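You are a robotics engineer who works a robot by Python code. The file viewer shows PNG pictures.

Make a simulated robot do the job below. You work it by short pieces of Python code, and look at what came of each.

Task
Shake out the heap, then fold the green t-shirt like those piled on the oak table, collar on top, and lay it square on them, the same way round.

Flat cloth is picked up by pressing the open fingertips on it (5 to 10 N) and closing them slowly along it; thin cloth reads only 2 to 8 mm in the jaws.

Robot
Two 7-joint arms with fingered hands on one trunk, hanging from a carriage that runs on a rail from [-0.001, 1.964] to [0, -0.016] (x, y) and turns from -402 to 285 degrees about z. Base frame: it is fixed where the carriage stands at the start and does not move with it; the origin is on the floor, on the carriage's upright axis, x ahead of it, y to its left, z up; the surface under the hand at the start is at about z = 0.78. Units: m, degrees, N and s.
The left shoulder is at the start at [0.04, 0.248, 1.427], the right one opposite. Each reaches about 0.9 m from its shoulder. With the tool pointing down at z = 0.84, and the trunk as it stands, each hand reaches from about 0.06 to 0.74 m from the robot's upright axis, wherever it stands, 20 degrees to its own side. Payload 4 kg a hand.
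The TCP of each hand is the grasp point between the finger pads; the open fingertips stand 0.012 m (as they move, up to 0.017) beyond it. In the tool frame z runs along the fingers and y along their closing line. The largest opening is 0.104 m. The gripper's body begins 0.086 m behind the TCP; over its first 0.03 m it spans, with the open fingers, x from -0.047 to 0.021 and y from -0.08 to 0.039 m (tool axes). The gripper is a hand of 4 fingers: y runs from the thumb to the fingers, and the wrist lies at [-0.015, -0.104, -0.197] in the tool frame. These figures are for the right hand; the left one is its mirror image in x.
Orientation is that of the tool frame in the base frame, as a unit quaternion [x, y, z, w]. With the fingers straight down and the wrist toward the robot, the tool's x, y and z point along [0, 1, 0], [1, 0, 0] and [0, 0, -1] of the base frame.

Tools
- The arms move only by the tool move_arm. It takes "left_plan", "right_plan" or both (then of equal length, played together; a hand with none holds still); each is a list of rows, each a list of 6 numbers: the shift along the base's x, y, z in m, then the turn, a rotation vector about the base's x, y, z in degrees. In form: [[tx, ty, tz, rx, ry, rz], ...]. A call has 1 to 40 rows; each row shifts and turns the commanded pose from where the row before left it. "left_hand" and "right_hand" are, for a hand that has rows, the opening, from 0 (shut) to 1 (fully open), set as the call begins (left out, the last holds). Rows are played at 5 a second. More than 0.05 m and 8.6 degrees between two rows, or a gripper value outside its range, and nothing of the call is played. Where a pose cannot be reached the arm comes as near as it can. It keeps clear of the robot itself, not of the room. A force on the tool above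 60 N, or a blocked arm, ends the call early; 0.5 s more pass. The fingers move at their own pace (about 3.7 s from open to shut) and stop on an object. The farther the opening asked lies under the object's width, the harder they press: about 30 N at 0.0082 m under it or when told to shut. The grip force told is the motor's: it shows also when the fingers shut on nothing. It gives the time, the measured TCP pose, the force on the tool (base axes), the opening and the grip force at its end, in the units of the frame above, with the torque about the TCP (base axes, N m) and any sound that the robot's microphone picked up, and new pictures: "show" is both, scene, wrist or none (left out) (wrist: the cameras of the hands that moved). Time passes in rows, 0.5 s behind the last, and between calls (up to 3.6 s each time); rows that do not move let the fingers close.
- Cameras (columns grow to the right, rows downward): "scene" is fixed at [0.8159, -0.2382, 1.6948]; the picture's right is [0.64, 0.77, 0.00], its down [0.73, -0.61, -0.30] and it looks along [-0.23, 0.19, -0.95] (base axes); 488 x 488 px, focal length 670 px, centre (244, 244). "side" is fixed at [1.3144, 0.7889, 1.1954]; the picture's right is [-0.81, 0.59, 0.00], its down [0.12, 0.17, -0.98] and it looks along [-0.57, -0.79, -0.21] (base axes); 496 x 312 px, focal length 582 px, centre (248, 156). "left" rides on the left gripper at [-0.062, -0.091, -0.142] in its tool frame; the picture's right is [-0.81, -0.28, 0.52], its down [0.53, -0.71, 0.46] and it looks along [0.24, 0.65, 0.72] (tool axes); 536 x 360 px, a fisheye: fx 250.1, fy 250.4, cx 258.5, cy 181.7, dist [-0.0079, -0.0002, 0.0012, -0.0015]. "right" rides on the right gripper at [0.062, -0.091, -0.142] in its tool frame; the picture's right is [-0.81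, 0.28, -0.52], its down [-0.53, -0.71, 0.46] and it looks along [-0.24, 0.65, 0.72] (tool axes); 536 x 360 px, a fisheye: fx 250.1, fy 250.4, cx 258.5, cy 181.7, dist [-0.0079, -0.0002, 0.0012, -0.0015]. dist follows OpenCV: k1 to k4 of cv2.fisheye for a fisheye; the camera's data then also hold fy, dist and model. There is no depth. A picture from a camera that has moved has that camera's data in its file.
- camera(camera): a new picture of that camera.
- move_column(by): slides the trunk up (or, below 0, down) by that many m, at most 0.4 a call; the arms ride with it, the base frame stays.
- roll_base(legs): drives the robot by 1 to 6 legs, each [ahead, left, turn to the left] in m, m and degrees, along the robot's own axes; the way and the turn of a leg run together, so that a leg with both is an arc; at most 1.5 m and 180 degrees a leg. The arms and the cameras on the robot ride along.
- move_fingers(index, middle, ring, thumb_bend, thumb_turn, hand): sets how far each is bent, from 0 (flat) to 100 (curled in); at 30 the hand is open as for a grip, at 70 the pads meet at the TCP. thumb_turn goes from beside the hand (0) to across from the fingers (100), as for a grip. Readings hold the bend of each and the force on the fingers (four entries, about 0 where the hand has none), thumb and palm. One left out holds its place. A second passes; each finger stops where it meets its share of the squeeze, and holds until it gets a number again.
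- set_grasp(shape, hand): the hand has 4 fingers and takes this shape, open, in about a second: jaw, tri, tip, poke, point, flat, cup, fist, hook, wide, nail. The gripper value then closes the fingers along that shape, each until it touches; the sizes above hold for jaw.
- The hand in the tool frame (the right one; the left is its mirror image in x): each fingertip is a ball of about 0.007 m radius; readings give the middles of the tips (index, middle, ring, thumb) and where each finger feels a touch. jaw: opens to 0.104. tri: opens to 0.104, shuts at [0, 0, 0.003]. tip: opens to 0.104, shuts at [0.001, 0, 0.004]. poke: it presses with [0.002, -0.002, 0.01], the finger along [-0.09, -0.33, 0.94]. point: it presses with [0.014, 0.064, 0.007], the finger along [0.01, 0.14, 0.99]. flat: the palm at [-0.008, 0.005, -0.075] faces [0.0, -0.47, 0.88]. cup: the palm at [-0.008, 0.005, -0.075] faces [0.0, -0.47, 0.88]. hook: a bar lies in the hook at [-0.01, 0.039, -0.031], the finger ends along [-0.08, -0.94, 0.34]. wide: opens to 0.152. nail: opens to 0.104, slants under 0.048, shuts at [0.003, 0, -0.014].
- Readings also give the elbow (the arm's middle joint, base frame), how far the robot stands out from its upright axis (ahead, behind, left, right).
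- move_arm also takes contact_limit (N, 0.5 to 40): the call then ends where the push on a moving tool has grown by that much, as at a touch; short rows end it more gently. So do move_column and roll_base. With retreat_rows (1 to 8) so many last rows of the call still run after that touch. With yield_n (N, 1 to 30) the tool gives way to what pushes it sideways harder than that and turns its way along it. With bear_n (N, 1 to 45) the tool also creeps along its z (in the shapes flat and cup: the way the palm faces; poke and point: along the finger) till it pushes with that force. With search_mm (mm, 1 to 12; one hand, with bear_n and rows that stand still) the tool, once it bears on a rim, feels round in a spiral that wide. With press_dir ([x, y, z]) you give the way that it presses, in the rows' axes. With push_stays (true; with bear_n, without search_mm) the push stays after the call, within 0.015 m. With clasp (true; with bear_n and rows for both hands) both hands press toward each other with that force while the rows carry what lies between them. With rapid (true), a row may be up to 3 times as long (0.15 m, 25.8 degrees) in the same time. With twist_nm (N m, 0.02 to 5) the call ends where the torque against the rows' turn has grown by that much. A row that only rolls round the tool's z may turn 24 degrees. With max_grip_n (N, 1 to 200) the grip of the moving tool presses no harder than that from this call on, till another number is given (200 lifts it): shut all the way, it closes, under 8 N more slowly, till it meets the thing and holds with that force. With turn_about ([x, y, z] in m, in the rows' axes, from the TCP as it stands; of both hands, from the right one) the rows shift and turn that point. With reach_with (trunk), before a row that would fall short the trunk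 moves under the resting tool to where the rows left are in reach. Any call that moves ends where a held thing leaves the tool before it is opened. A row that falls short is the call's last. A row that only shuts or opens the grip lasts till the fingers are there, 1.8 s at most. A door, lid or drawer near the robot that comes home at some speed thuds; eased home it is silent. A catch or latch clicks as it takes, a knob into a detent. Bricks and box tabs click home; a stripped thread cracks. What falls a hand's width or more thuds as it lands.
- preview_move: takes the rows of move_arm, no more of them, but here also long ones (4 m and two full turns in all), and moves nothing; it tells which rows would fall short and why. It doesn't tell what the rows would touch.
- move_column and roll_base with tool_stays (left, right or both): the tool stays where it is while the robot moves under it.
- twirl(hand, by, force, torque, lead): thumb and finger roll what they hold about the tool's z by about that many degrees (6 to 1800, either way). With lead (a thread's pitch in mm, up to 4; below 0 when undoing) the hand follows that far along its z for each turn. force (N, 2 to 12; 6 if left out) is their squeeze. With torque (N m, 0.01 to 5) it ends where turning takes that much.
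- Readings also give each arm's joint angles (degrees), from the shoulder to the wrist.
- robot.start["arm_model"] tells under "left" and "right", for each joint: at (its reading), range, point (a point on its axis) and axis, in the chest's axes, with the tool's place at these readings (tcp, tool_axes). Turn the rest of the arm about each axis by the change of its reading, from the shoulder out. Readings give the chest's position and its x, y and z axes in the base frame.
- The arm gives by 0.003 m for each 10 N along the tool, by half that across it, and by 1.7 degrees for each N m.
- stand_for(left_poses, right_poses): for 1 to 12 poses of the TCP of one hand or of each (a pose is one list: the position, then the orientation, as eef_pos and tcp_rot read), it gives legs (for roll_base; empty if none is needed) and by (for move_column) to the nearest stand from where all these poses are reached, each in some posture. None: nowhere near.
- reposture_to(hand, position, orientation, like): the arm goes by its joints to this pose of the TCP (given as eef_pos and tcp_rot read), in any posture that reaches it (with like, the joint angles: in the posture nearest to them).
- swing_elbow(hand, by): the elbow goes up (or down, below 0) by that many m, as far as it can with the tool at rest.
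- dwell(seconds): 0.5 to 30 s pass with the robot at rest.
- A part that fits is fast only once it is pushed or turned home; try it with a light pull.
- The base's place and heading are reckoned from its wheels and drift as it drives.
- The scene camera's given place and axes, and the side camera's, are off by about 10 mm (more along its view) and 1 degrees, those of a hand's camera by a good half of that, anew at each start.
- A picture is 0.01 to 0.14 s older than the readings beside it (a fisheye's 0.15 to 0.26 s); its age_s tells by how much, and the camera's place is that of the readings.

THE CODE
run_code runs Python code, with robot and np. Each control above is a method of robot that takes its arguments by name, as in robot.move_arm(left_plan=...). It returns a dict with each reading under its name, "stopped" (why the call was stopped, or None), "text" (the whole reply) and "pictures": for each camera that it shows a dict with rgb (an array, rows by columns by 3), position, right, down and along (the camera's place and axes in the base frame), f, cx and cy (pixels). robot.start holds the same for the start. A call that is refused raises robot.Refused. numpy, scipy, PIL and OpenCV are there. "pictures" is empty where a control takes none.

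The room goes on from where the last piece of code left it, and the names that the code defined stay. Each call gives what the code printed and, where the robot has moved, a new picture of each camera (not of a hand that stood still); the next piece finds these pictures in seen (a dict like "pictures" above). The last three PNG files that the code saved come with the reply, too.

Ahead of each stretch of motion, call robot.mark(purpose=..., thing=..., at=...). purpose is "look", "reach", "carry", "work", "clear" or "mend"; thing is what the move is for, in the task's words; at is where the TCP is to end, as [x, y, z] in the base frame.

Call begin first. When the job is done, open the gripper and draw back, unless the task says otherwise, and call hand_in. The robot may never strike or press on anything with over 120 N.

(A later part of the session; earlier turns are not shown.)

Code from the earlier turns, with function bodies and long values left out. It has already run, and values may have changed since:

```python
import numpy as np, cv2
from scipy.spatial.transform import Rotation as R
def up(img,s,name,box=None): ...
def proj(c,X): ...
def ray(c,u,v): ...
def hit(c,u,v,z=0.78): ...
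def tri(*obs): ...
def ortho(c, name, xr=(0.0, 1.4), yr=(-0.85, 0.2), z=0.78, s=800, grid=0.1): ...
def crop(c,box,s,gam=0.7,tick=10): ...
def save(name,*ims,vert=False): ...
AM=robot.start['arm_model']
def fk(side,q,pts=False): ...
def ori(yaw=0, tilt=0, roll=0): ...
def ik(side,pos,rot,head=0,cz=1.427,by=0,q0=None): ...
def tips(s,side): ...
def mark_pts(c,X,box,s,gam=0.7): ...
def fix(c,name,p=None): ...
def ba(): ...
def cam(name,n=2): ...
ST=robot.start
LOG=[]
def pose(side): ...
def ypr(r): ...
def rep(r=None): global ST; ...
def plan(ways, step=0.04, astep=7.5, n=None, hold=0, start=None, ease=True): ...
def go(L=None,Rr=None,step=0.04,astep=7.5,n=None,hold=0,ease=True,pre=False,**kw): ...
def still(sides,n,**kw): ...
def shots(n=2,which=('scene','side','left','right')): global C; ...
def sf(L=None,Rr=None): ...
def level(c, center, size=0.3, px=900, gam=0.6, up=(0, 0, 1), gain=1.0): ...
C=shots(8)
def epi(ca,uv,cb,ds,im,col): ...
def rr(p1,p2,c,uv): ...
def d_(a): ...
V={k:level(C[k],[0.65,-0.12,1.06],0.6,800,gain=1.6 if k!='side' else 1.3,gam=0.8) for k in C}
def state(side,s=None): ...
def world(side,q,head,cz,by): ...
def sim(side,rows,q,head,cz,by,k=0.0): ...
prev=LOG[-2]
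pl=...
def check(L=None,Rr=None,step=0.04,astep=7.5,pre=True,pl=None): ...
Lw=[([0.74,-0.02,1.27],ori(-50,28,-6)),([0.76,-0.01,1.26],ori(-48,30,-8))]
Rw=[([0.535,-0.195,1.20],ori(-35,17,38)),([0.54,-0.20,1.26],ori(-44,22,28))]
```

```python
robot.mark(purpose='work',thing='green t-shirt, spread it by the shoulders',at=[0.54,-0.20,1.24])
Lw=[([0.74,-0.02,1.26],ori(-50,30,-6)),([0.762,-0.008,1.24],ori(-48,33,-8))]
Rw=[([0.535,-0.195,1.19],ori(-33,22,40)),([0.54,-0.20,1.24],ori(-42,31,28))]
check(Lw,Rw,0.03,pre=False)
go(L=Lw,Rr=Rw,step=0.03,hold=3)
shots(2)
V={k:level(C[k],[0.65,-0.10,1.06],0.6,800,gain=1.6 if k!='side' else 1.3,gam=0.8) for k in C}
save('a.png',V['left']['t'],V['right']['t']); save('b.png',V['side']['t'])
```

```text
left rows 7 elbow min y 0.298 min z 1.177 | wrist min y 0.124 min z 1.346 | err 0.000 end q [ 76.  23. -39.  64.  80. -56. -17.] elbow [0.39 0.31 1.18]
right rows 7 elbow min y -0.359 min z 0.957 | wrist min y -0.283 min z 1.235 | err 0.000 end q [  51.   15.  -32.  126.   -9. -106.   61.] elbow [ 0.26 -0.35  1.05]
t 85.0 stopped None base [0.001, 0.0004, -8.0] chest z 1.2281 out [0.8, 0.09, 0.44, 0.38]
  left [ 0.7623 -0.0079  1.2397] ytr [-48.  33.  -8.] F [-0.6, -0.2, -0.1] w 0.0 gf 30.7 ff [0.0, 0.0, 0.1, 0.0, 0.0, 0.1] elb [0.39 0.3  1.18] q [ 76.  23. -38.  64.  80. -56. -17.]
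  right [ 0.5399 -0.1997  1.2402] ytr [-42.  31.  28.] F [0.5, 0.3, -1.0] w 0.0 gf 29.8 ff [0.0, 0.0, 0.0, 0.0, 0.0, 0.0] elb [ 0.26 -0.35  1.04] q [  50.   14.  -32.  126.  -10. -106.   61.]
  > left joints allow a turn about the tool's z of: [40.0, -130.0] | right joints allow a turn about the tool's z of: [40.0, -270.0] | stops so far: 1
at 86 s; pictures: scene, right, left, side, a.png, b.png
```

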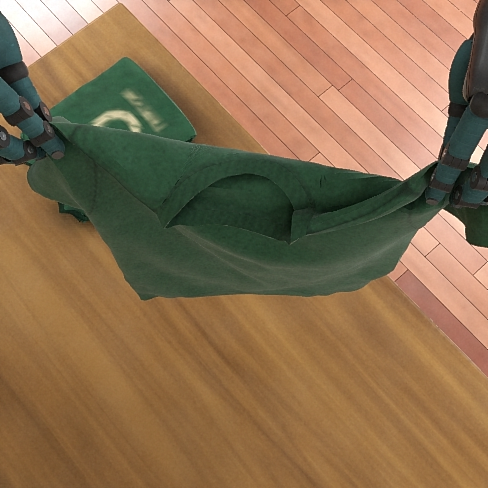

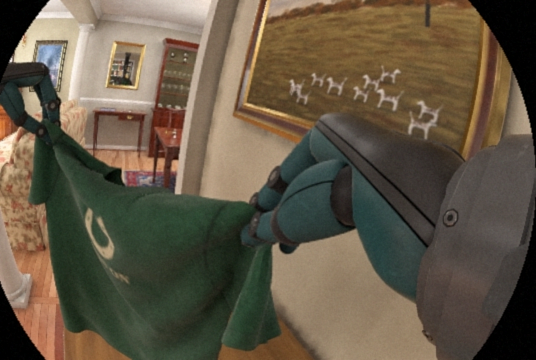

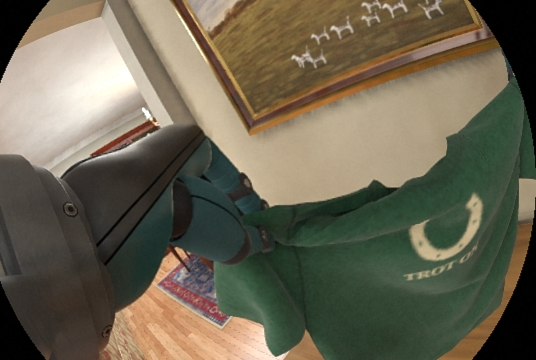

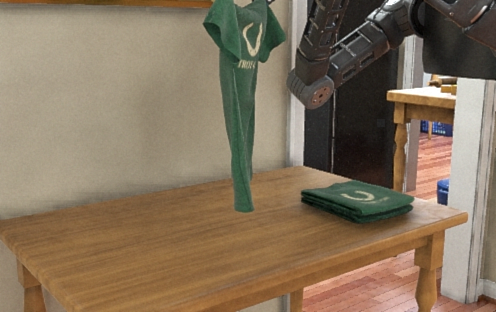

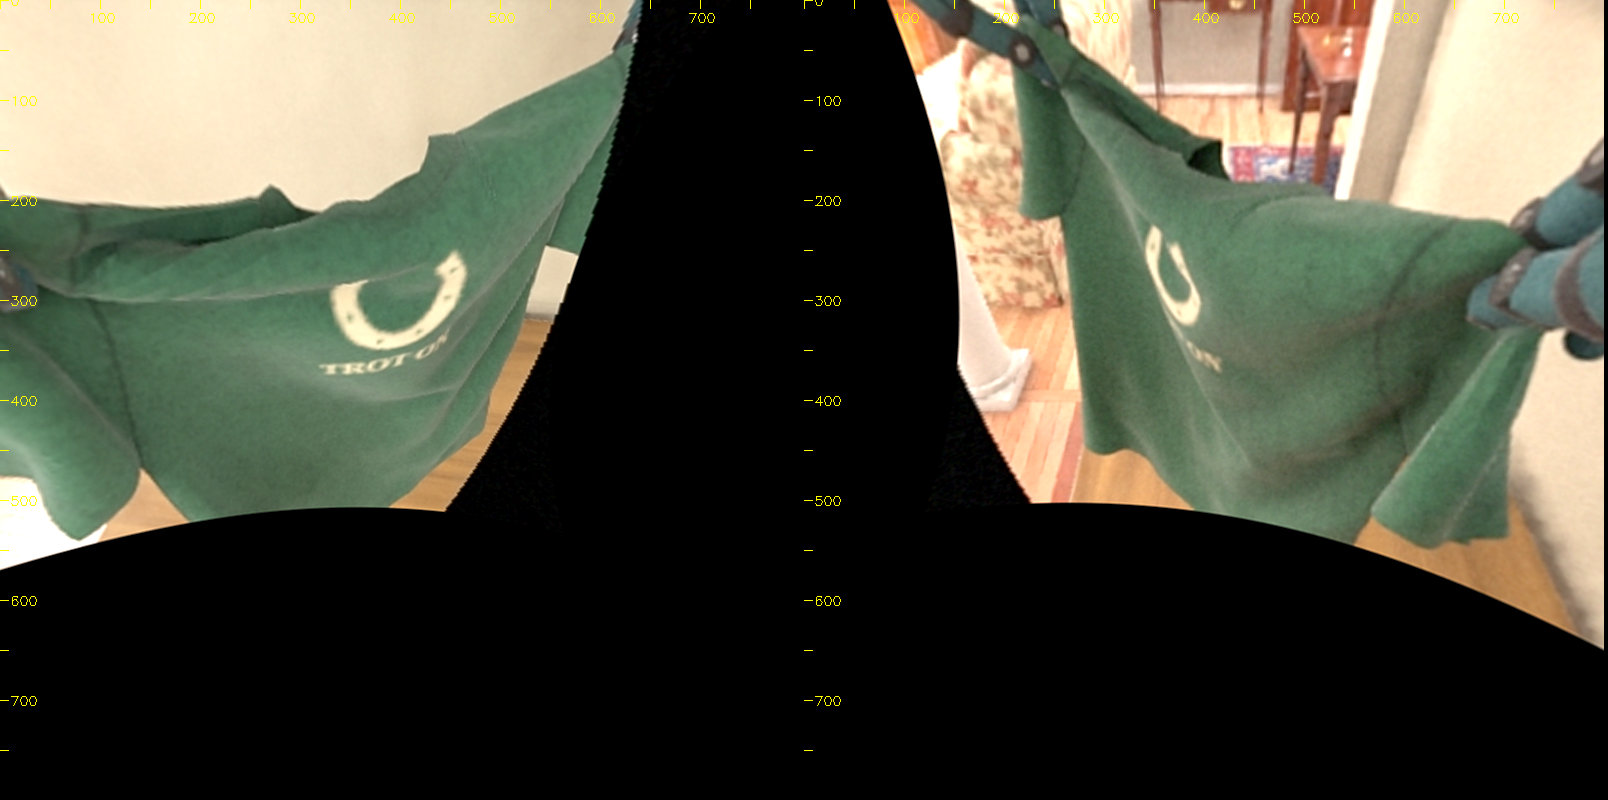

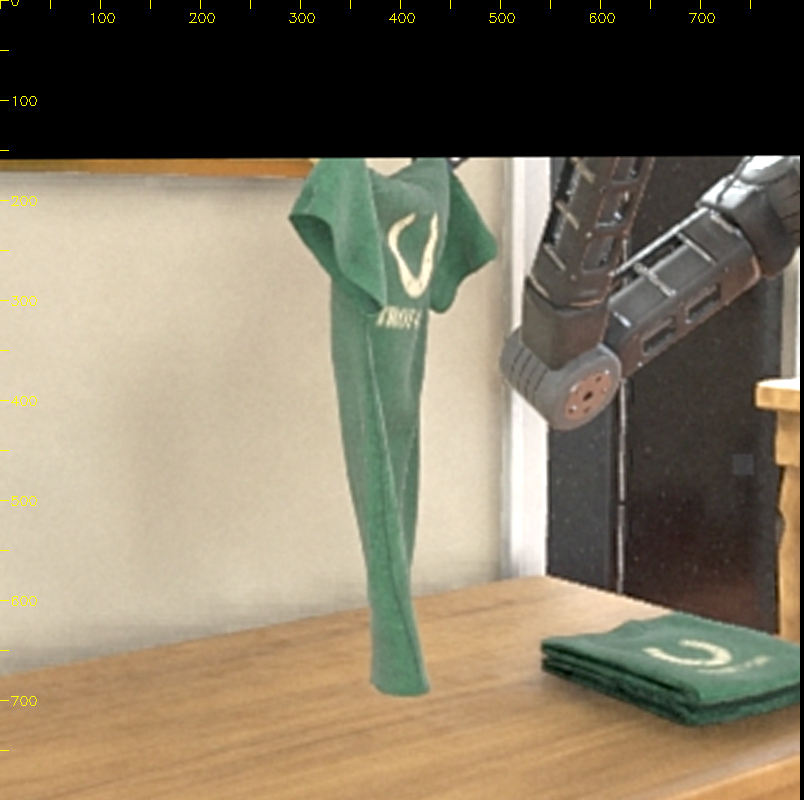

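```python
robot.mark(purpose='work',thing='green t-shirt, shake it out',at=[0.766,-0.005,1.24])
u=pose('left')[0]-pose('right')[0]; u[2]=0; u/=np.linalg.norm(u); nrm=np.array([u[1],-u[0],0])
def shake(sign):
    a=nrm*0.05+[0,0,0.06]
    rows=[np.r_[sign*u*0.004-a*0.45,0,0,0],np.zeros(6)]
    for i in range(3):
        rows+=[np.r_[a,0,0,0],np.zeros(6),np.r_[-a if i<2 else -a*0.55,0,0,0],np.zeros(6)]
    return [list(map(float,r)) for r in rows]+[[0.]*6]*3
pl={'left_plan':shake(1),'right_plan':shake(-1)}
check(pl=pl)
rep(robot.move_arm(**pl,rapid=True))
shots(2)
V={k:level(C[k],[0.65,-0.10,1.06],0.6,800,gain=1.6 if k!='side' else 1.3,gam=0.8) for k in C}
save('a.png',V['left']['t'],V['right']['t'])
```

```text
left rows 17 elbow min y 0.270 min z 1.152 | wrist min y 0.146 min z 1.317 | err 0.000 end q [ 76.  23. -39.  63.  80. -56. -18.] elbow [0.39 0.31 1.18]
right rows 17 elbow min y -0.354 min z 1.024 | wrist min y -0.184 min z 1.303 | err 0.000 end q [  49.   14.  -31.  127.  -10. -106.   60.] elbow [ 0.25 -0.35  1.04]
every row is in reach
t 89.9 stopped None base [0.001, 0.0004, -7.9] chest z 1.227 out [0.8, 0.09, 0.43, 0.39]
  left [ 0.7653 -0.005   1.24  ] ytr [-48.  33.  -8.] F [-0.4, 0.0, 0.0] w 0.0 gf 29.9 ff [0.1, 0.0, 0.0, 0.0, 0.1, 0.0] elb [0.39 0.3  1.18] q [ 76.  22. -38.  62.  79. -56. -18.]
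  right [ 0.5371 -0.2029  1.2406] ytr [-42.  31.  28.] F [0.4, 0.6, -0.6] w 0.0 gf 30.6 ff [0.0, 0.0, 0.1, 0.0, 0.0, 0.0] elb [ 0.25 -0.35  1.04] q [  50.   15.  -32.  127.   -9. -106.   61.]
  > left joints allow a turn about the tool's z of: [40.0, -120.0] | right joints allow a turn about the tool's z of: [40.0, -270.0] | stops so far: 1
at 91 s; pictures: scene, right, left, side, a.png
```

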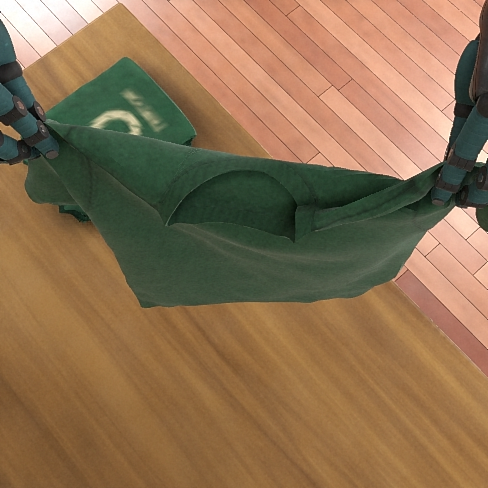

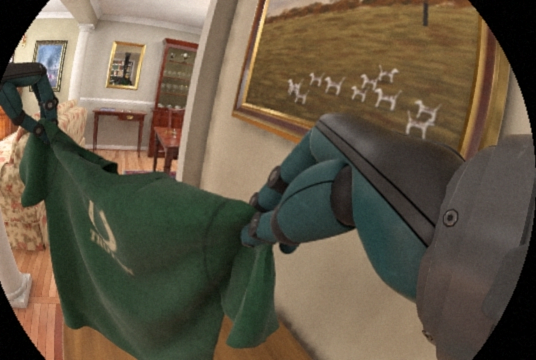

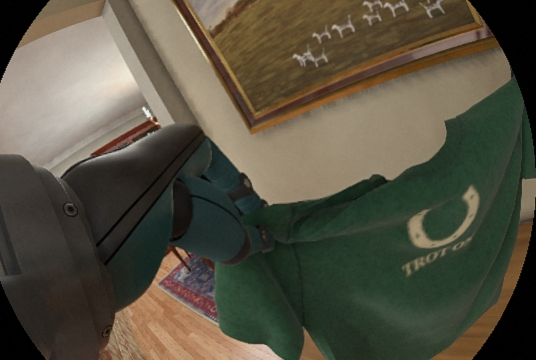

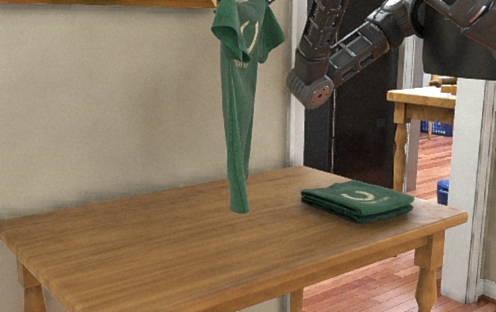

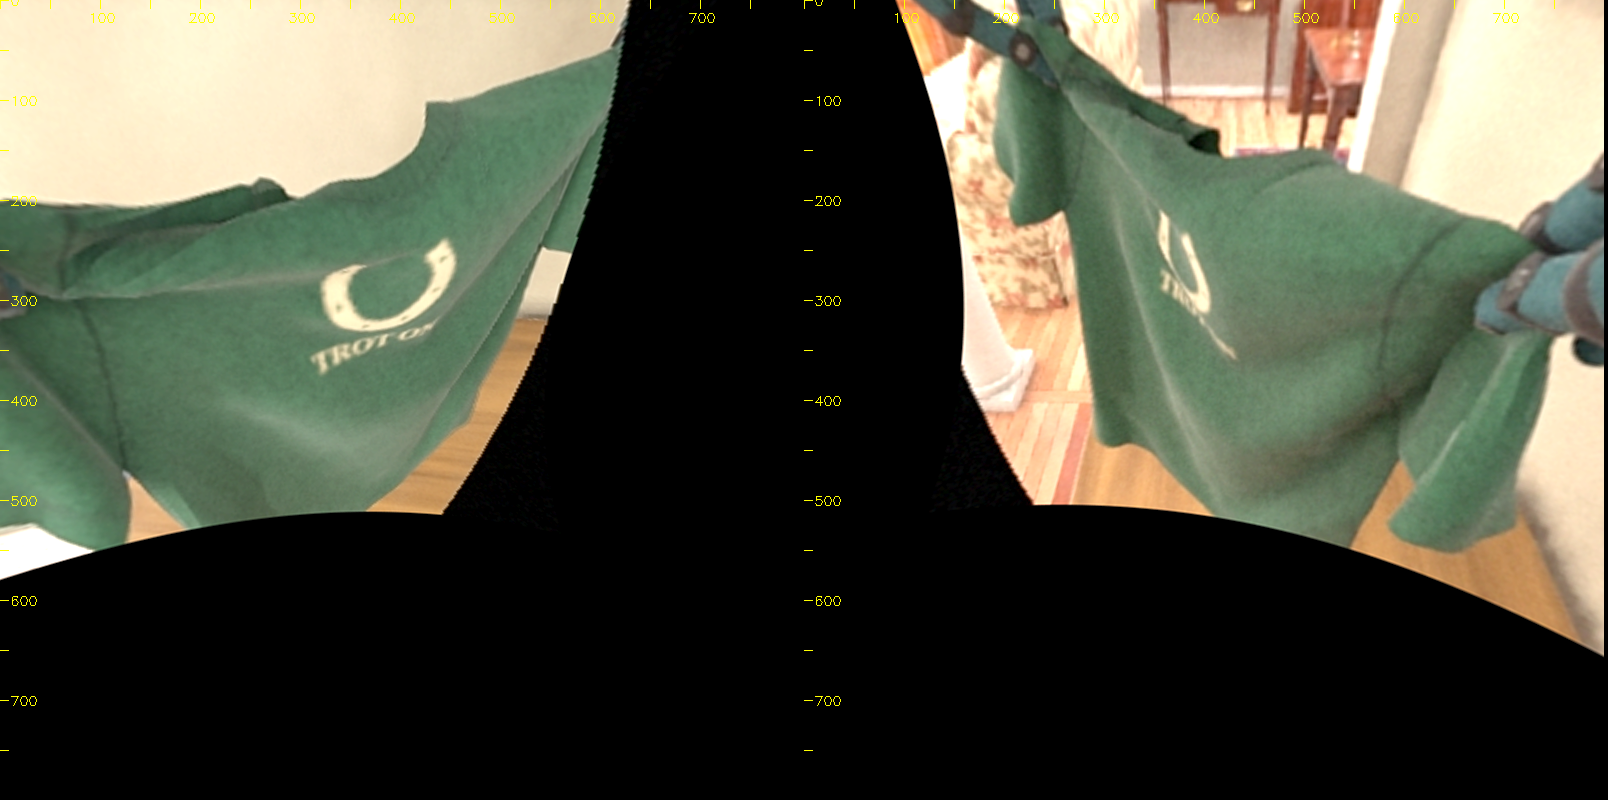

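```python
a=tri((C['scene'],142,306),(C['side'],249,200))[0]; print(a)
for z in [0.85,0.86]:
    a,b=hit(C['scene'],142,306,z),hit(C['scene'],393,284,z); print(a,b,np.linalg.norm(a-b))
print(tri((C['scene'],393,284),(C['side'],240,212)))
def laypath(cend,ax,w=0.302,s0=0.39):
    Ls,Rs=[],[]
    for s,z,yl,tl,yr,tr in [(s0,1.20,-62,42,-62,30),(s0,1.165,-62,42,-62,30),(s0-0.07,1.10,-63,40,-62,30),(s0*0.5,0.97,-66,36,-60,28),(0.06,0.845,-68,34,-56,25),(0.0,0.803,-68,34,-54,24)]:
        c=np.array(cend)-d_(ax)*s; c[2]=z
        Ls.append((c+w/2*d_(ax-90),ori(yl,tl,-8))); Rs.append((c-w/2*d_(ax-90),ori(yr,tr,28)))
    return Ls,Rs
def simstand(head,by,cz,Ls,Rs,verbose=True):
    for s,W in [('left',Ls),('right',Rs)]:
        q=state(s)[0]; p,r,pts=world(s,q,head,cz,by)
        pl=plan({s:W},0.04,7.5,start={s:(p,r)})
        o=sim(s,np.array(pl[s+'_plan']),q,head,cz,by)
        E=np.array([pts[3]]+[x[1] for x in o]); Wr=np.array([x[2] for x in o]); Q=np.array([x[0] for x in o]); i=E[:,1].argmin()
        print('  ',s,'start',p.round(2),'elbow min',E[i].round(3),'minz %.2f wrist miny %.2f minz %.2f err %.3f'%(E[:,2].min(),Wr[:,1].min(),Wr[:,2].min(),max(x[3] for x in o)),'q4min',Q[:,3].min().round(),'q6min',Q[:,5].min().round(),'q2min',Q[:,1].min().round())
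for cend,ax in [([0.65,0.005,0],82)]:
    Ls,Rs=laypath(cend,ax); print(Ls[0][0],Rs[0][0],Ls[-1][0],Rs[-1][0])
    for head,by in [(-24,0),(-30,0),(-30,0.03),(-36,0.03),(-42,0.06)]:
        print(head,by); simstand(head,by,1.227,Ls,Rs)
```

```text
[ 0.5656 -0.2118  0.8125]
[ 0.5801 -0.2154  0.85  ] [0.7685 0.0447 0.85  ] 0.32108402554652254
[ 0.5829 -0.2156  0.86  ] [0.7689 0.0413 0.86  ] 0.31722635671474775
(array([0.7672, 0.0346, 0.8859]), [array([-0.5, -2.9]), array([-2.1,  0.4])])
[ 0.7453 -0.4022  1.2   ] [ 0.4462 -0.3602  1.2   ] [ 0.7995 -0.016   0.803 ] [0.5005 0.026  0.803 ]
-24 0
   left start [ 0.73 -0.22  1.24] elbow min [ 0.364 -0.004  1.321] minz 1.18 wrist miny -0.23 minz 1.32 err 1.437 q4min 4.0 q6min -113.0 q2min -21.0
   right start [ 0.46 -0.34  1.24] elbow min [ 0.108 -0.417  1.012] minz 0.94 wrist miny -0.26 minz 0.91 err 0.000 q4min 66.0 q6min -106.0 q2min -18.0
-30 0
   left start [ 0.71 -0.29  1.24] elbow min [ 0.357 -0.017  1.376] minz 1.04 wrist miny -0.24 minz 0.92 err 0.716 q4min 4.0 q6min -108.0 q2min -12.0
   right start [ 0.42 -0.39  1.24] elbow min [ 0.103 -0.424  1.044] minz 0.94 wrist miny -0.27 minz 0.91 err 0.010 q4min 62.0 q6min -105.0 q2min -21.0
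-30 0.03
   left start [ 0.71 -0.26  1.24] elbow min [0.411 0.02  1.253] minz 1.10 wrist miny -0.20 minz 0.94 err 1.406 q4min 4.0 q6min -113.0 q2min -21.0
   right start [ 0.42 -0.36  1.24] elbow min [ 0.103 -0.394  1.044] minz 0.93 wrist miny -0.26 minz 0.91 err 0.000 q4min 67.0 q6min -103.0 q2min -17.0
-36 0.03
   left start [ 0.67 -0.33  1.24] elbow min [0.463 0.054 1.184] minz 1.02 wrist miny -0.20 minz 0.90 err 0.000 q4min 28.0 q6min -60.0 q2min 11.0
   right start [ 0.38 -0.4   1.24] elbow min [ 0.058 -0.402  1.044] minz 0.94 wrist miny -0.26 minz 0.91 err 0.001 q4min 63.0 q6min -104.0 q2min -21.0
-42 0.06
   left start [ 0.63 -0.37  1.24] elbow min [0.479 0.06  1.19 ] minz 1.02 wrist miny -0.20 minz 0.90 err 0.000 q4min 40.0 q6min -55.0 q2min 16.0
   right start [ 0.33 -0.41  1.24] elbow min [ 0.013 -0.376  1.044] minz 0.94 wrist miny -0.26 minz 0.91 err 0.000 q4min 64.0 q6min -104.0 q2min -21.0
at 91 s; pictures: none, as the robot has not moved
```

```python
robot.mark(purpose='carry',thing='green t-shirt, lay it face down on the table',at=[0.81,-0.016,0.803])
rep(robot.roll_base(legs=[[-0.005,0.036,-28]]))
Ls,Rs=laypath([0.657,0.005,0],82,w=0.303)
check(Ls[:2],Rs[:2],0.03)
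check(Ls,Rs,0.03)
```

```text
t 92.7 stopped None base [-0.0005, 0.0335, -35.6] chest z 1.2267 out [0.8, 0.09, 0.43, 0.39]
  left [ 0.6738 -0.3276  1.2398] ytr [-76.  33.  -8.] F [-0.6, -0.1, -0.4] w 0.0 gf 29.8 ff [0.0, 0.0, 0.1, 0.1, 0.0, 0.1] elb [0.49 0.12 1.18] q [ 76.  22. -38.  63.  79. -56. -18.]
  right [ 0.3802 -0.3959  1.2405] ytr [-70.  31.  28.] F [0.7, 0.4, -0.6] w 0.0 gf 29.8 ff [0.1, 0.0, 0.1, 0.0, 0.0, 0.0] elb [ 0.06 -0.4   1.04] q [  50.   15.  -32.  127.   -9. -106.   61.]
  > stops so far: 1
left rows 7 elbow min y 0.046 min z 1.170 | wrist min y -0.198 min z 1.239 | err 0.000 end q [ 76.   9. -37.  37.  76. -32. -30.] elbow [0.46 0.05 1.17]
right rows 7 elbow min y -0.394 min z 1.013 | wrist min y -0.264 min z 1.257 | err 0.000 end q [ 44.  13. -38. 119. -10. -91.  66.] elbow [ 0.05 -0.37  1.01]
every row is in reach
left rows 24 elbow min y 0.046 min z 1.031 | wrist min y -0.198 min z 0.905 | err 0.000 end q [  50.   30.  -12.   13.  111.  -63. -100.] elbow [0.46 0.2  1.07]
right rows 24 elbow min y -0.393 min z 0.943 | wrist min y -0.263 min z 0.909 | err 0.006 end q [ 23. -21. -81.  62. -47. -74. 114.] elbow [ 0.07 -0.14  0.96]
right hand would fall short: row 24 (row 24: the arm would meet the robot's body; short by 0.015 m and 0.0 degrees; the last pose is in reach with the trunk moved by -0.15 m; with reach_with the robot looks for a place from which the rows are in reach)
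at 93 s; pictures: scene, right, left, side
```

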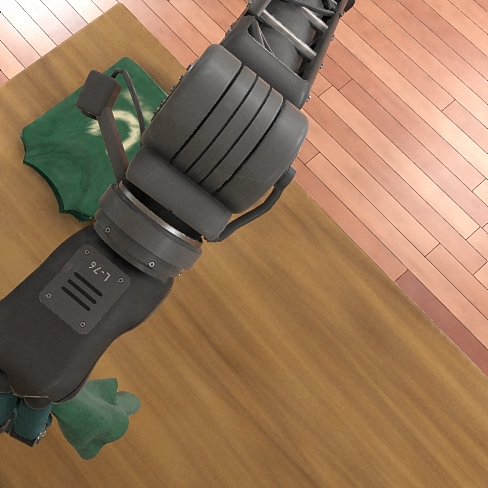

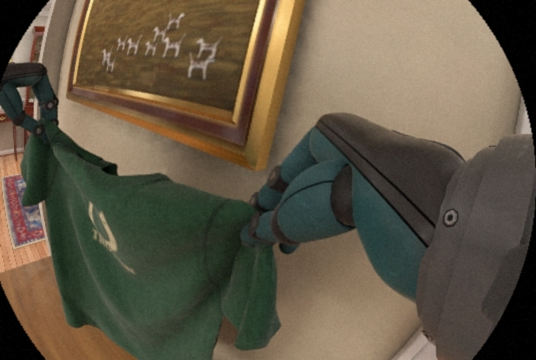

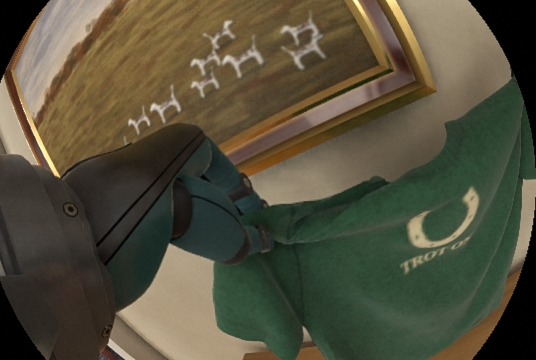

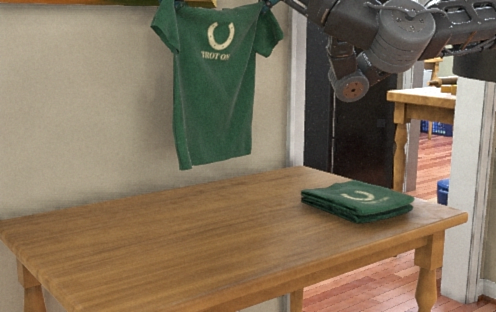

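```python
def laypath2(cend,ax,w,prof):
    Ls,Rs=[],[]
    for s,z,yl,tl,yr,tr in prof:
        c=np.array(cend)-d_(ax)*s; c[2]=z
        Ls.append((c+w/2*d_(ax-90),ori(yl,tl,-8))); Rs.append((c-w/2*d_(ax-90),ori(yr,tr,28)))
    return Ls,Rs
prof=[(0.395,1.215,-64,40,-64,30),(0.39,1.175,-63,42,-62,30),(0.32,1.12,-63,40,-62,30),(0.195,1.005,-65,38,-58,28),(0.09,0.90,-66,36,-52,26),(0.035,0.835,-66,36,-48,24),(0.0,0.803,-65,36,-45,24)]
Ls,Rs=laypath2([0.657,0.003,0],82,0.303,prof)
check(Ls,Rs,0.03)
go(L=Ls[:5],Rr=Rs[:5],step=0.028)
shots(2)
V={k:level(C[k],[0.64,-0.18,0.82],0.7,800,gain=1.4 if k!='side' else 1.3,gam=0.8) for k in C}
save('a.png',V['left']['t'],V['right']['t']); save('b.png',V['side']['t'])
```

```text
left rows 25 elbow min y 0.022 min z 1.024 | wrist min y -0.204 min z 0.899 | err 0.000 end q [ 41.  31. -10.  27. 114. -58. -95.] elbow [0.44 0.23 1.03]
right rows 25 elbow min y -0.394 min z 0.945 | wrist min y -0.265 min z 0.913 | err 0.000 end q [ 25. -15. -82.  70. -43. -67. 109.] elbow [ 0.06 -0.17  0.95]
every row is in reach
t 100.8 stopped None base [-0.0005, 0.0336, -35.6] chest z 1.2263 out [0.76, 0.09, 0.55, 0.31]
  left [ 0.7947 -0.1065  0.8999] ytr [-66.  36.  -8.] F [-1.4, 0.0, 0.6] w 0.0 gf 30.3 ff [0.1, 0.0, 0.1, 0.0, 0.0, 0.0] elb [0.43 0.24 1.03] q [ 38.  34. -17.  54. 104. -46. -68.]
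  right [ 0.4947 -0.0652  0.8994] ytr [-52.  26.  28.] F [1.2, 0.1, -0.2] w 0.0 gf 30.2 ff [0.0, 0.0, 0.0, 0.1, 0.0, 0.0] elb [ 0.09 -0.28  0.99] q [ 42.  -4. -87.  92. -26. -87. 109.]
  > left joints allow a turn about the tool's z of: [20.0, -20.0] | right joints allow a turn about the tool's z of: [30.0, -360.0] | stops so far: 1
at 102 s; pictures: scene, right, left, side, a.png, b.png
```

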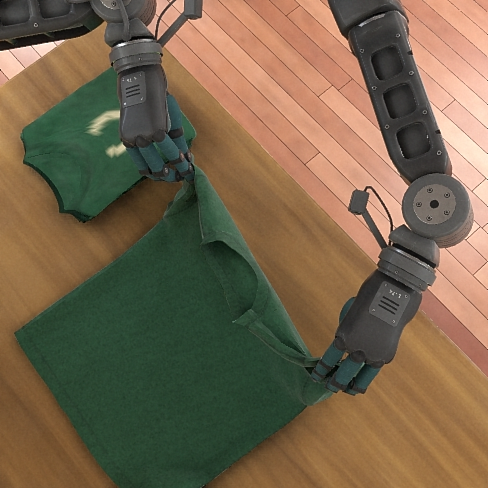

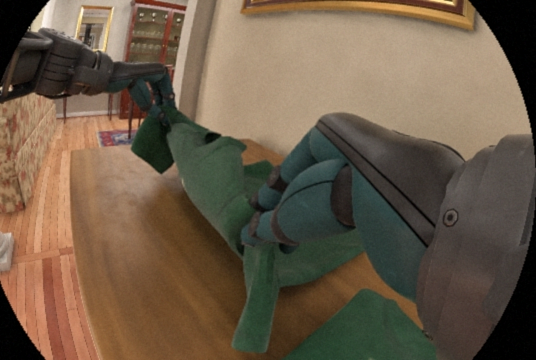

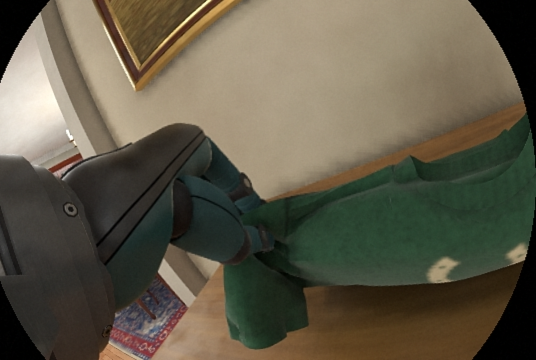

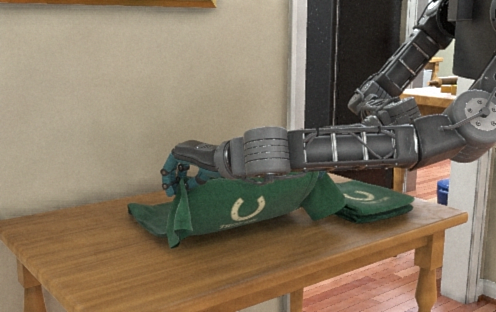

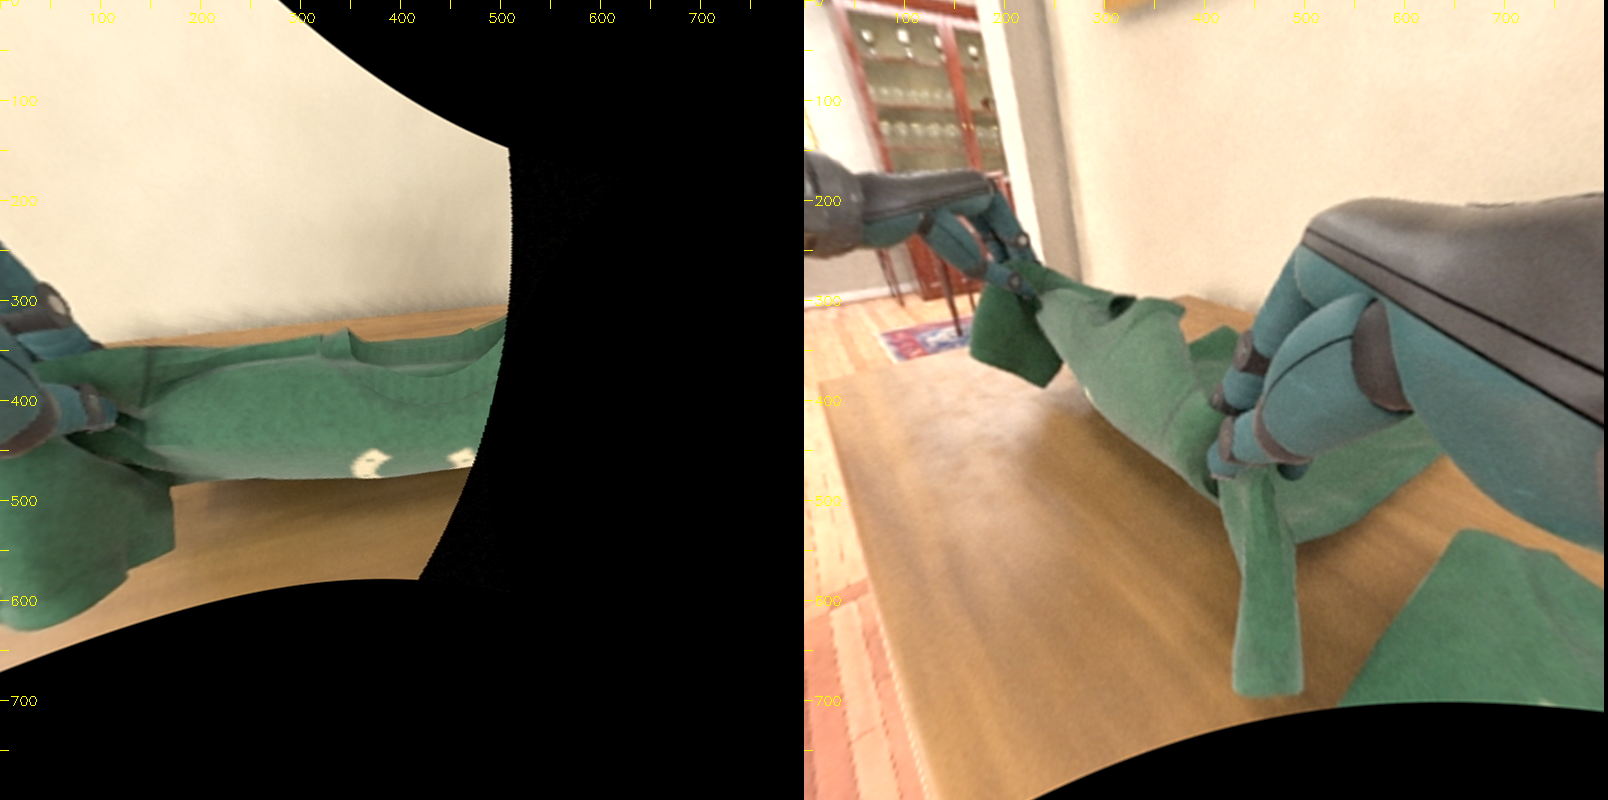

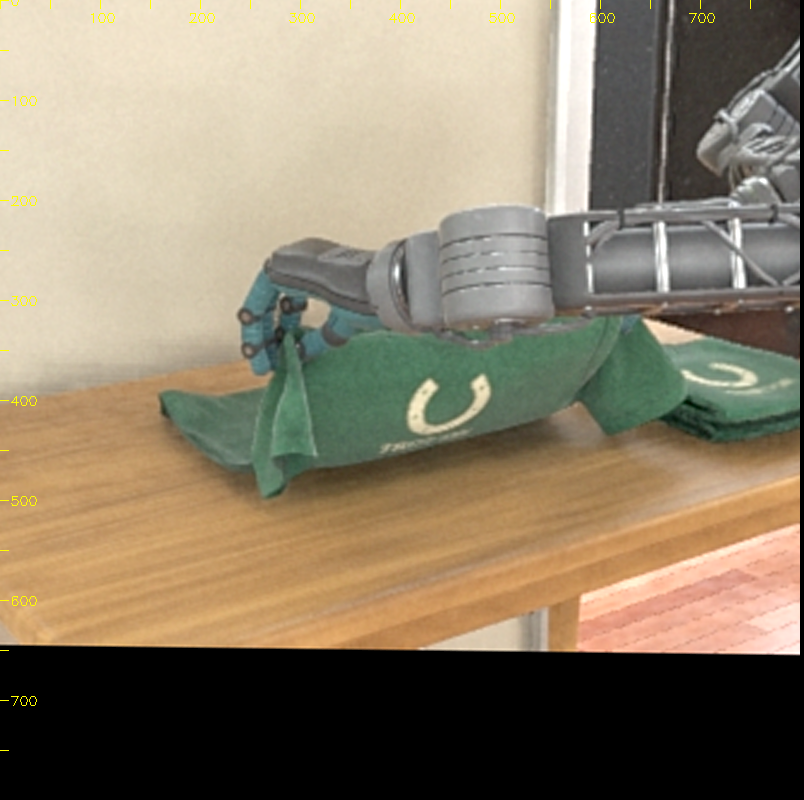

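```python
print(hit(C['scene'],15,333,0.785),hit(C['side'],128,207,0.785))
prof=[(0.045,0.858,-67,38,-51,27),(0.008,0.822,-67,39,-48,27),(-0.004,0.803,-66,40,-46,27)]
Ls,Rs=laypath2([0.657,0.003,0],82,0.30,prof)
check(Ls,Rs,0.02)
go(L=Ls,Rr=Rs,step=0.018)
shots(2)
save('a.png',ortho(C['scene'],None,(0.25,0.95),(-0.5,0.1),z=0.79,s=1400,grid=0.05))
V={k:level(C[k],[0.65,-0.05,0.80],0.6,800,gain=1.4 if k!='side' else 1.3,gam=0.8) for k in C}
save('b.png',V['side']['t'][200:600])
```

```text
[ 0.4788 -0.3663  0.785 ] [ 0.764  -0.4044  0.785 ]
left rows 8 elbow min y 0.208 min z 1.022 | wrist min y 0.100 min z 0.884 | err 0.000 end q [  46.   30.   -7.   15.  115.  -64. -105.] elbow [0.45 0.21 1.05]
right rows 8 elbow min y -0.271 min z 0.981 | wrist min y 0.009 min z 0.904 | err 0.000 end q [ 36. -17. -96.  67. -32. -75. 120.] elbow [ 0.1  -0.19  0.98]
every row is in reach
t 104.8 stopped None base [-0.0005, 0.0336, -35.6] chest z 1.228 out [0.72, 0.09, 0.63, 0.32]
  left [ 0.8059 -0.0144  0.8032] ytr [-66.  40.  -8.] F [-1.0, 0.4, 0.4] w 0.0 gf 29.8 ff [0.0, 0.0, 0.0, 0.0, 0.1, 0.1] elb [0.46 0.2  1.06] q [  49.   29.    0.   10.  108.  -65. -106.]
  right [0.5089 0.0285 0.8036] ytr [-46.  27.  28.] F [1.3, -0.2, 0.0] w 0.0 gf 29.9 ff [0.0, 0.1, 0.0, 0.1, 0.1, 0.0] elb [ 0.11 -0.2   0.99] q [  40.  -17. -100.   67.  -28.  -76.  123.]
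  > left joints allow a turn about the tool's z of: [0.0, 0.0] | right joints allow a turn about the tool's z of: [0.0, -190.0] | stops so far: 1
at 105 s; pictures: scene, right, left, side, a.png, b.png
```

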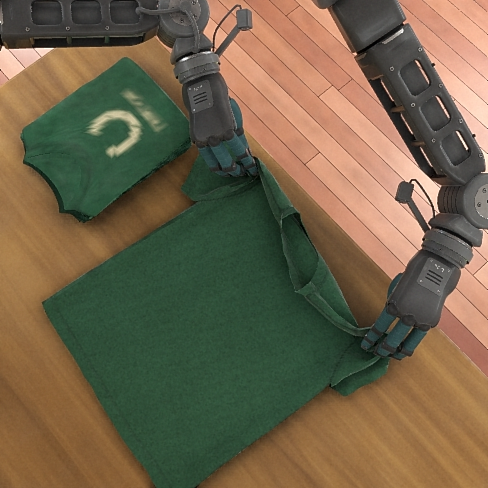

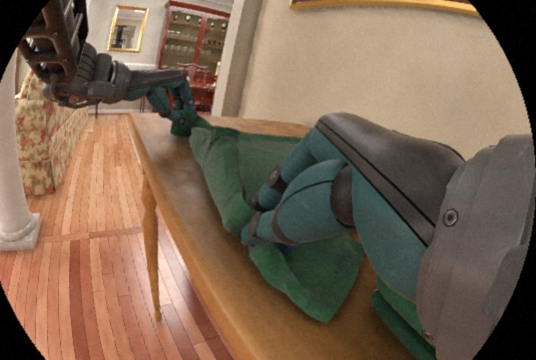

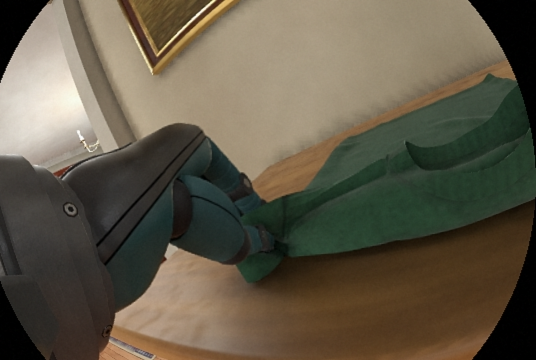

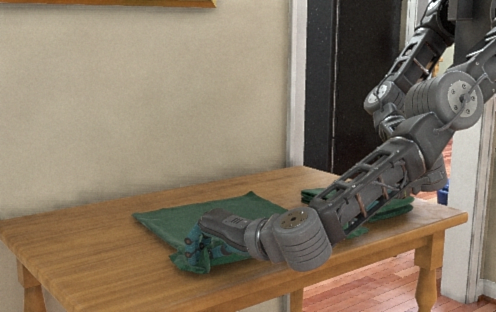

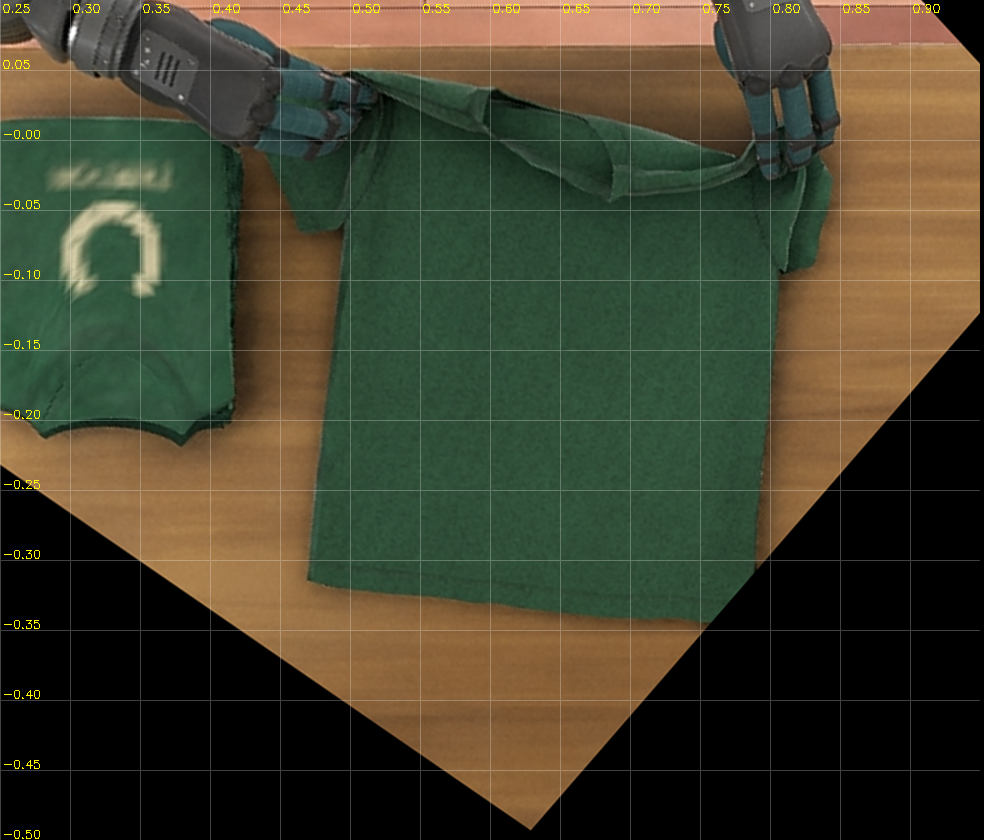

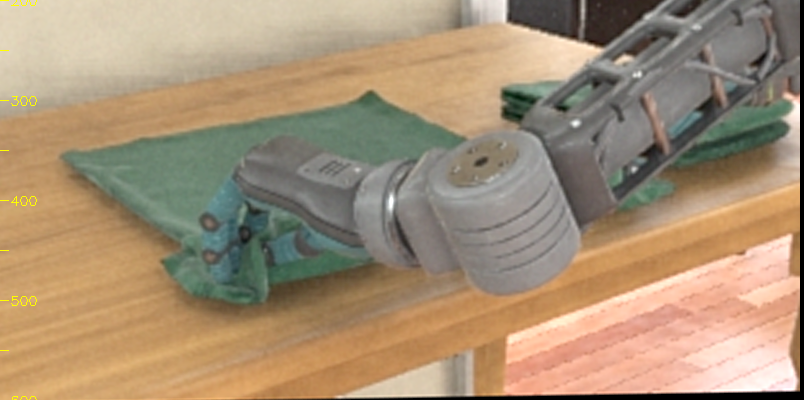

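```python
robot.mark(purpose='clear',thing='green t-shirt, let go of the shoulders',at=[0.80,0.03,0.87])
pL,rL=pose('left'); pR,rR=pose('right')
go(L=[(pL+[-0.003,0.002,0.004],None)],Rr=[(pR+[0.002,0.0,0.004],None)],n=3,left_hand=0.24,right_hand=0.24)
Lw=[(pL+[-0.003,0.03,0.02],None),(pL+[-0.01,0.042,0.075],ori(-58,30,-5))]
Rw=[(pR+[0.005,0.024,0.022],ori(-38,25,26)),(pR+[0.012,0.025,0.08],ori(-25,20,18))]
check(Lw,Rw,0.02)
go(L=Lw,Rr=Rw,step=0.016,hold=2)
shots(2)
save('a.png',ortho(C['scene'],None,(0.25,0.95),(-0.45,0.12),z=0.79,s=1400,grid=0.05))
V={k:level(C[k],[0.65,-0.05,0.80],0.6,800,gain=1.4 if k!='side' else 1.3,gam=0.8) for k in C}
save('b.png',V['side']['t'][200:600])
```

```text
t 106.5 stopped None base [-0.0005, 0.0336, -35.6] chest z 1.228 out [0.72, 0.09, 0.63, 0.32]
  left [ 0.8026 -0.0119  0.8069] ytr [-66.  40.  -8.] F [-0.5, 0.2, 0.4] w 0.0251 gf 0.1 ff [0.0, 0.0, 0.0, 0.1, 0.0, 0.0] elb [0.44 0.22 1.03] q [  41.   30.   -1.   24.  110.  -63. -100.]
  right [0.5108 0.0285 0.8077] ytr [-46.  27.  28.] F [0.7, -0.5, -0.4] w 0.0264 gf 0.0 ff [0.0, 0.0, 0.1, 0.0, 0.0, 0.1] elb [ 0.12 -0.2   1.  ] q [  40.  -17. -100.   67.  -28.  -76.  123.]
  > left joints allow a turn about the tool's z of: [0.0, -40.0] | right joints allow a turn about the tool's z of: [0.0, -180.0] | stops so far: 1
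left rows 6 elbow min y 0.230 min z 1.006 | wrist min y 0.203 min z 0.891 | err 0.000 end q [ 20.  44.  -5.  68.  98. -43. -58.] elbow [0.39 0.33 1.02]
right rows 6 elbow min y -0.237 min z 0.997 | wrist min y 0.054 min z 0.916 | err 0.000 end q [ 50. -15. -92.  80.  -6. -72.  97.] elbow [ 0.14 -0.24  1.03]
every row is in reach
t 109.1 stopped None base [-0.0005, 0.0336, -35.6] chest z 1.2279 out [0.7, 0.09, 0.63, 0.32]
  left [0.796  0.0276 0.8783] ytr [-58.  30.  -5.] F [-0.3, 0.0, 0.1] w 0.0257 gf 0.0 ff [0.1, 0.0, 0.1, 0.0, 0.1, 0.0] elb [0.39 0.33 1.01] q [ 20.  43.  -4.  68.  97. -44. -58.]
  right [0.5206 0.0533 0.8835] ytr [-25.  20.  18.] F [0.2, 0.0, 0.1] w 0.026 gf 0.1 ff [0.1, 0.1, 0.1, 0.0, 0.1, 0.0] elb [ 0.13 -0.23  1.01] q [ 45. -15. -88.  80. -10. -71.  92.]
  > left joints allow a turn about the tool's z of: [60.0, -20.0] | right joints allow a turn about the tool's z of: [10.0, -130.0] | stops so far: 1
at 109 s; pictures: scene, right, left, side, a.png, b.png
```

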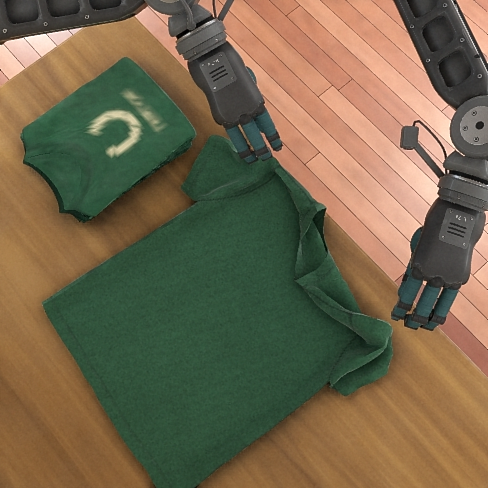

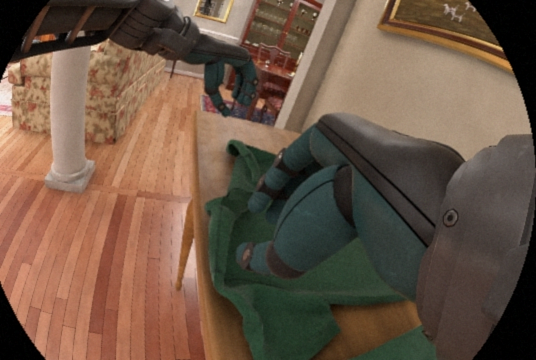

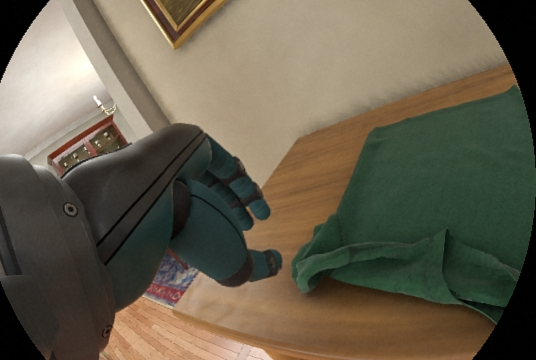

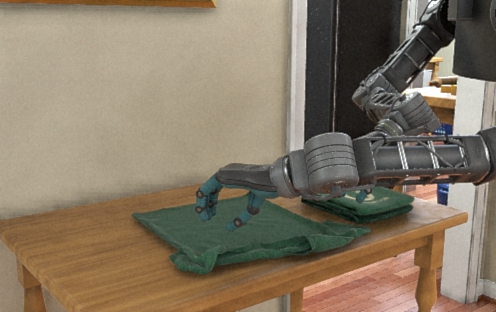

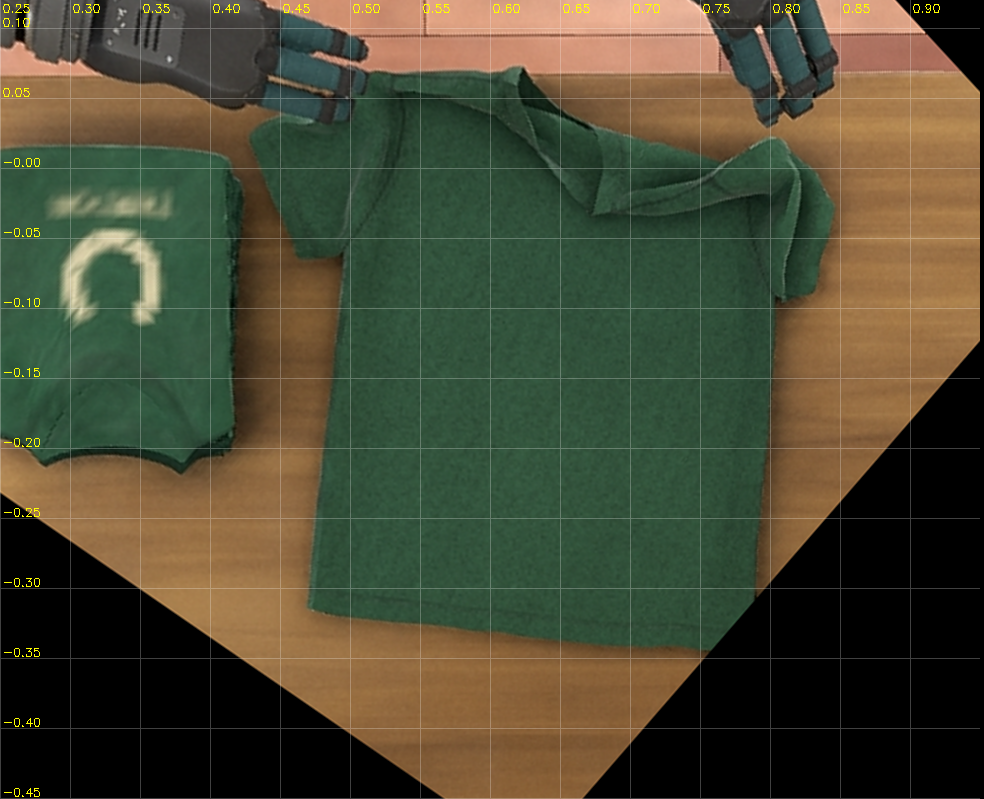

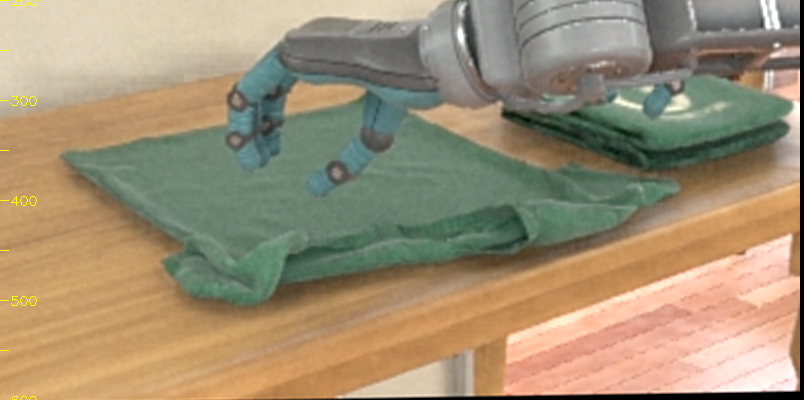

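```python
shots(6)
V={k:level(C[k],[0.77,-0.02,0.80],0.26,800,gain=1.8 if k!='side' else 1.5,gam=0.85,up=(0,0,1) if k!='scene' else (0,1,0)) for k in C}
save('a.png',V['left']['t'],V['scene']['t']); save('b.png',V['side']['t'][200:600],V['right']['t'][200:600])
```

```text
at 109 s; pictures: a.png, b.png
```

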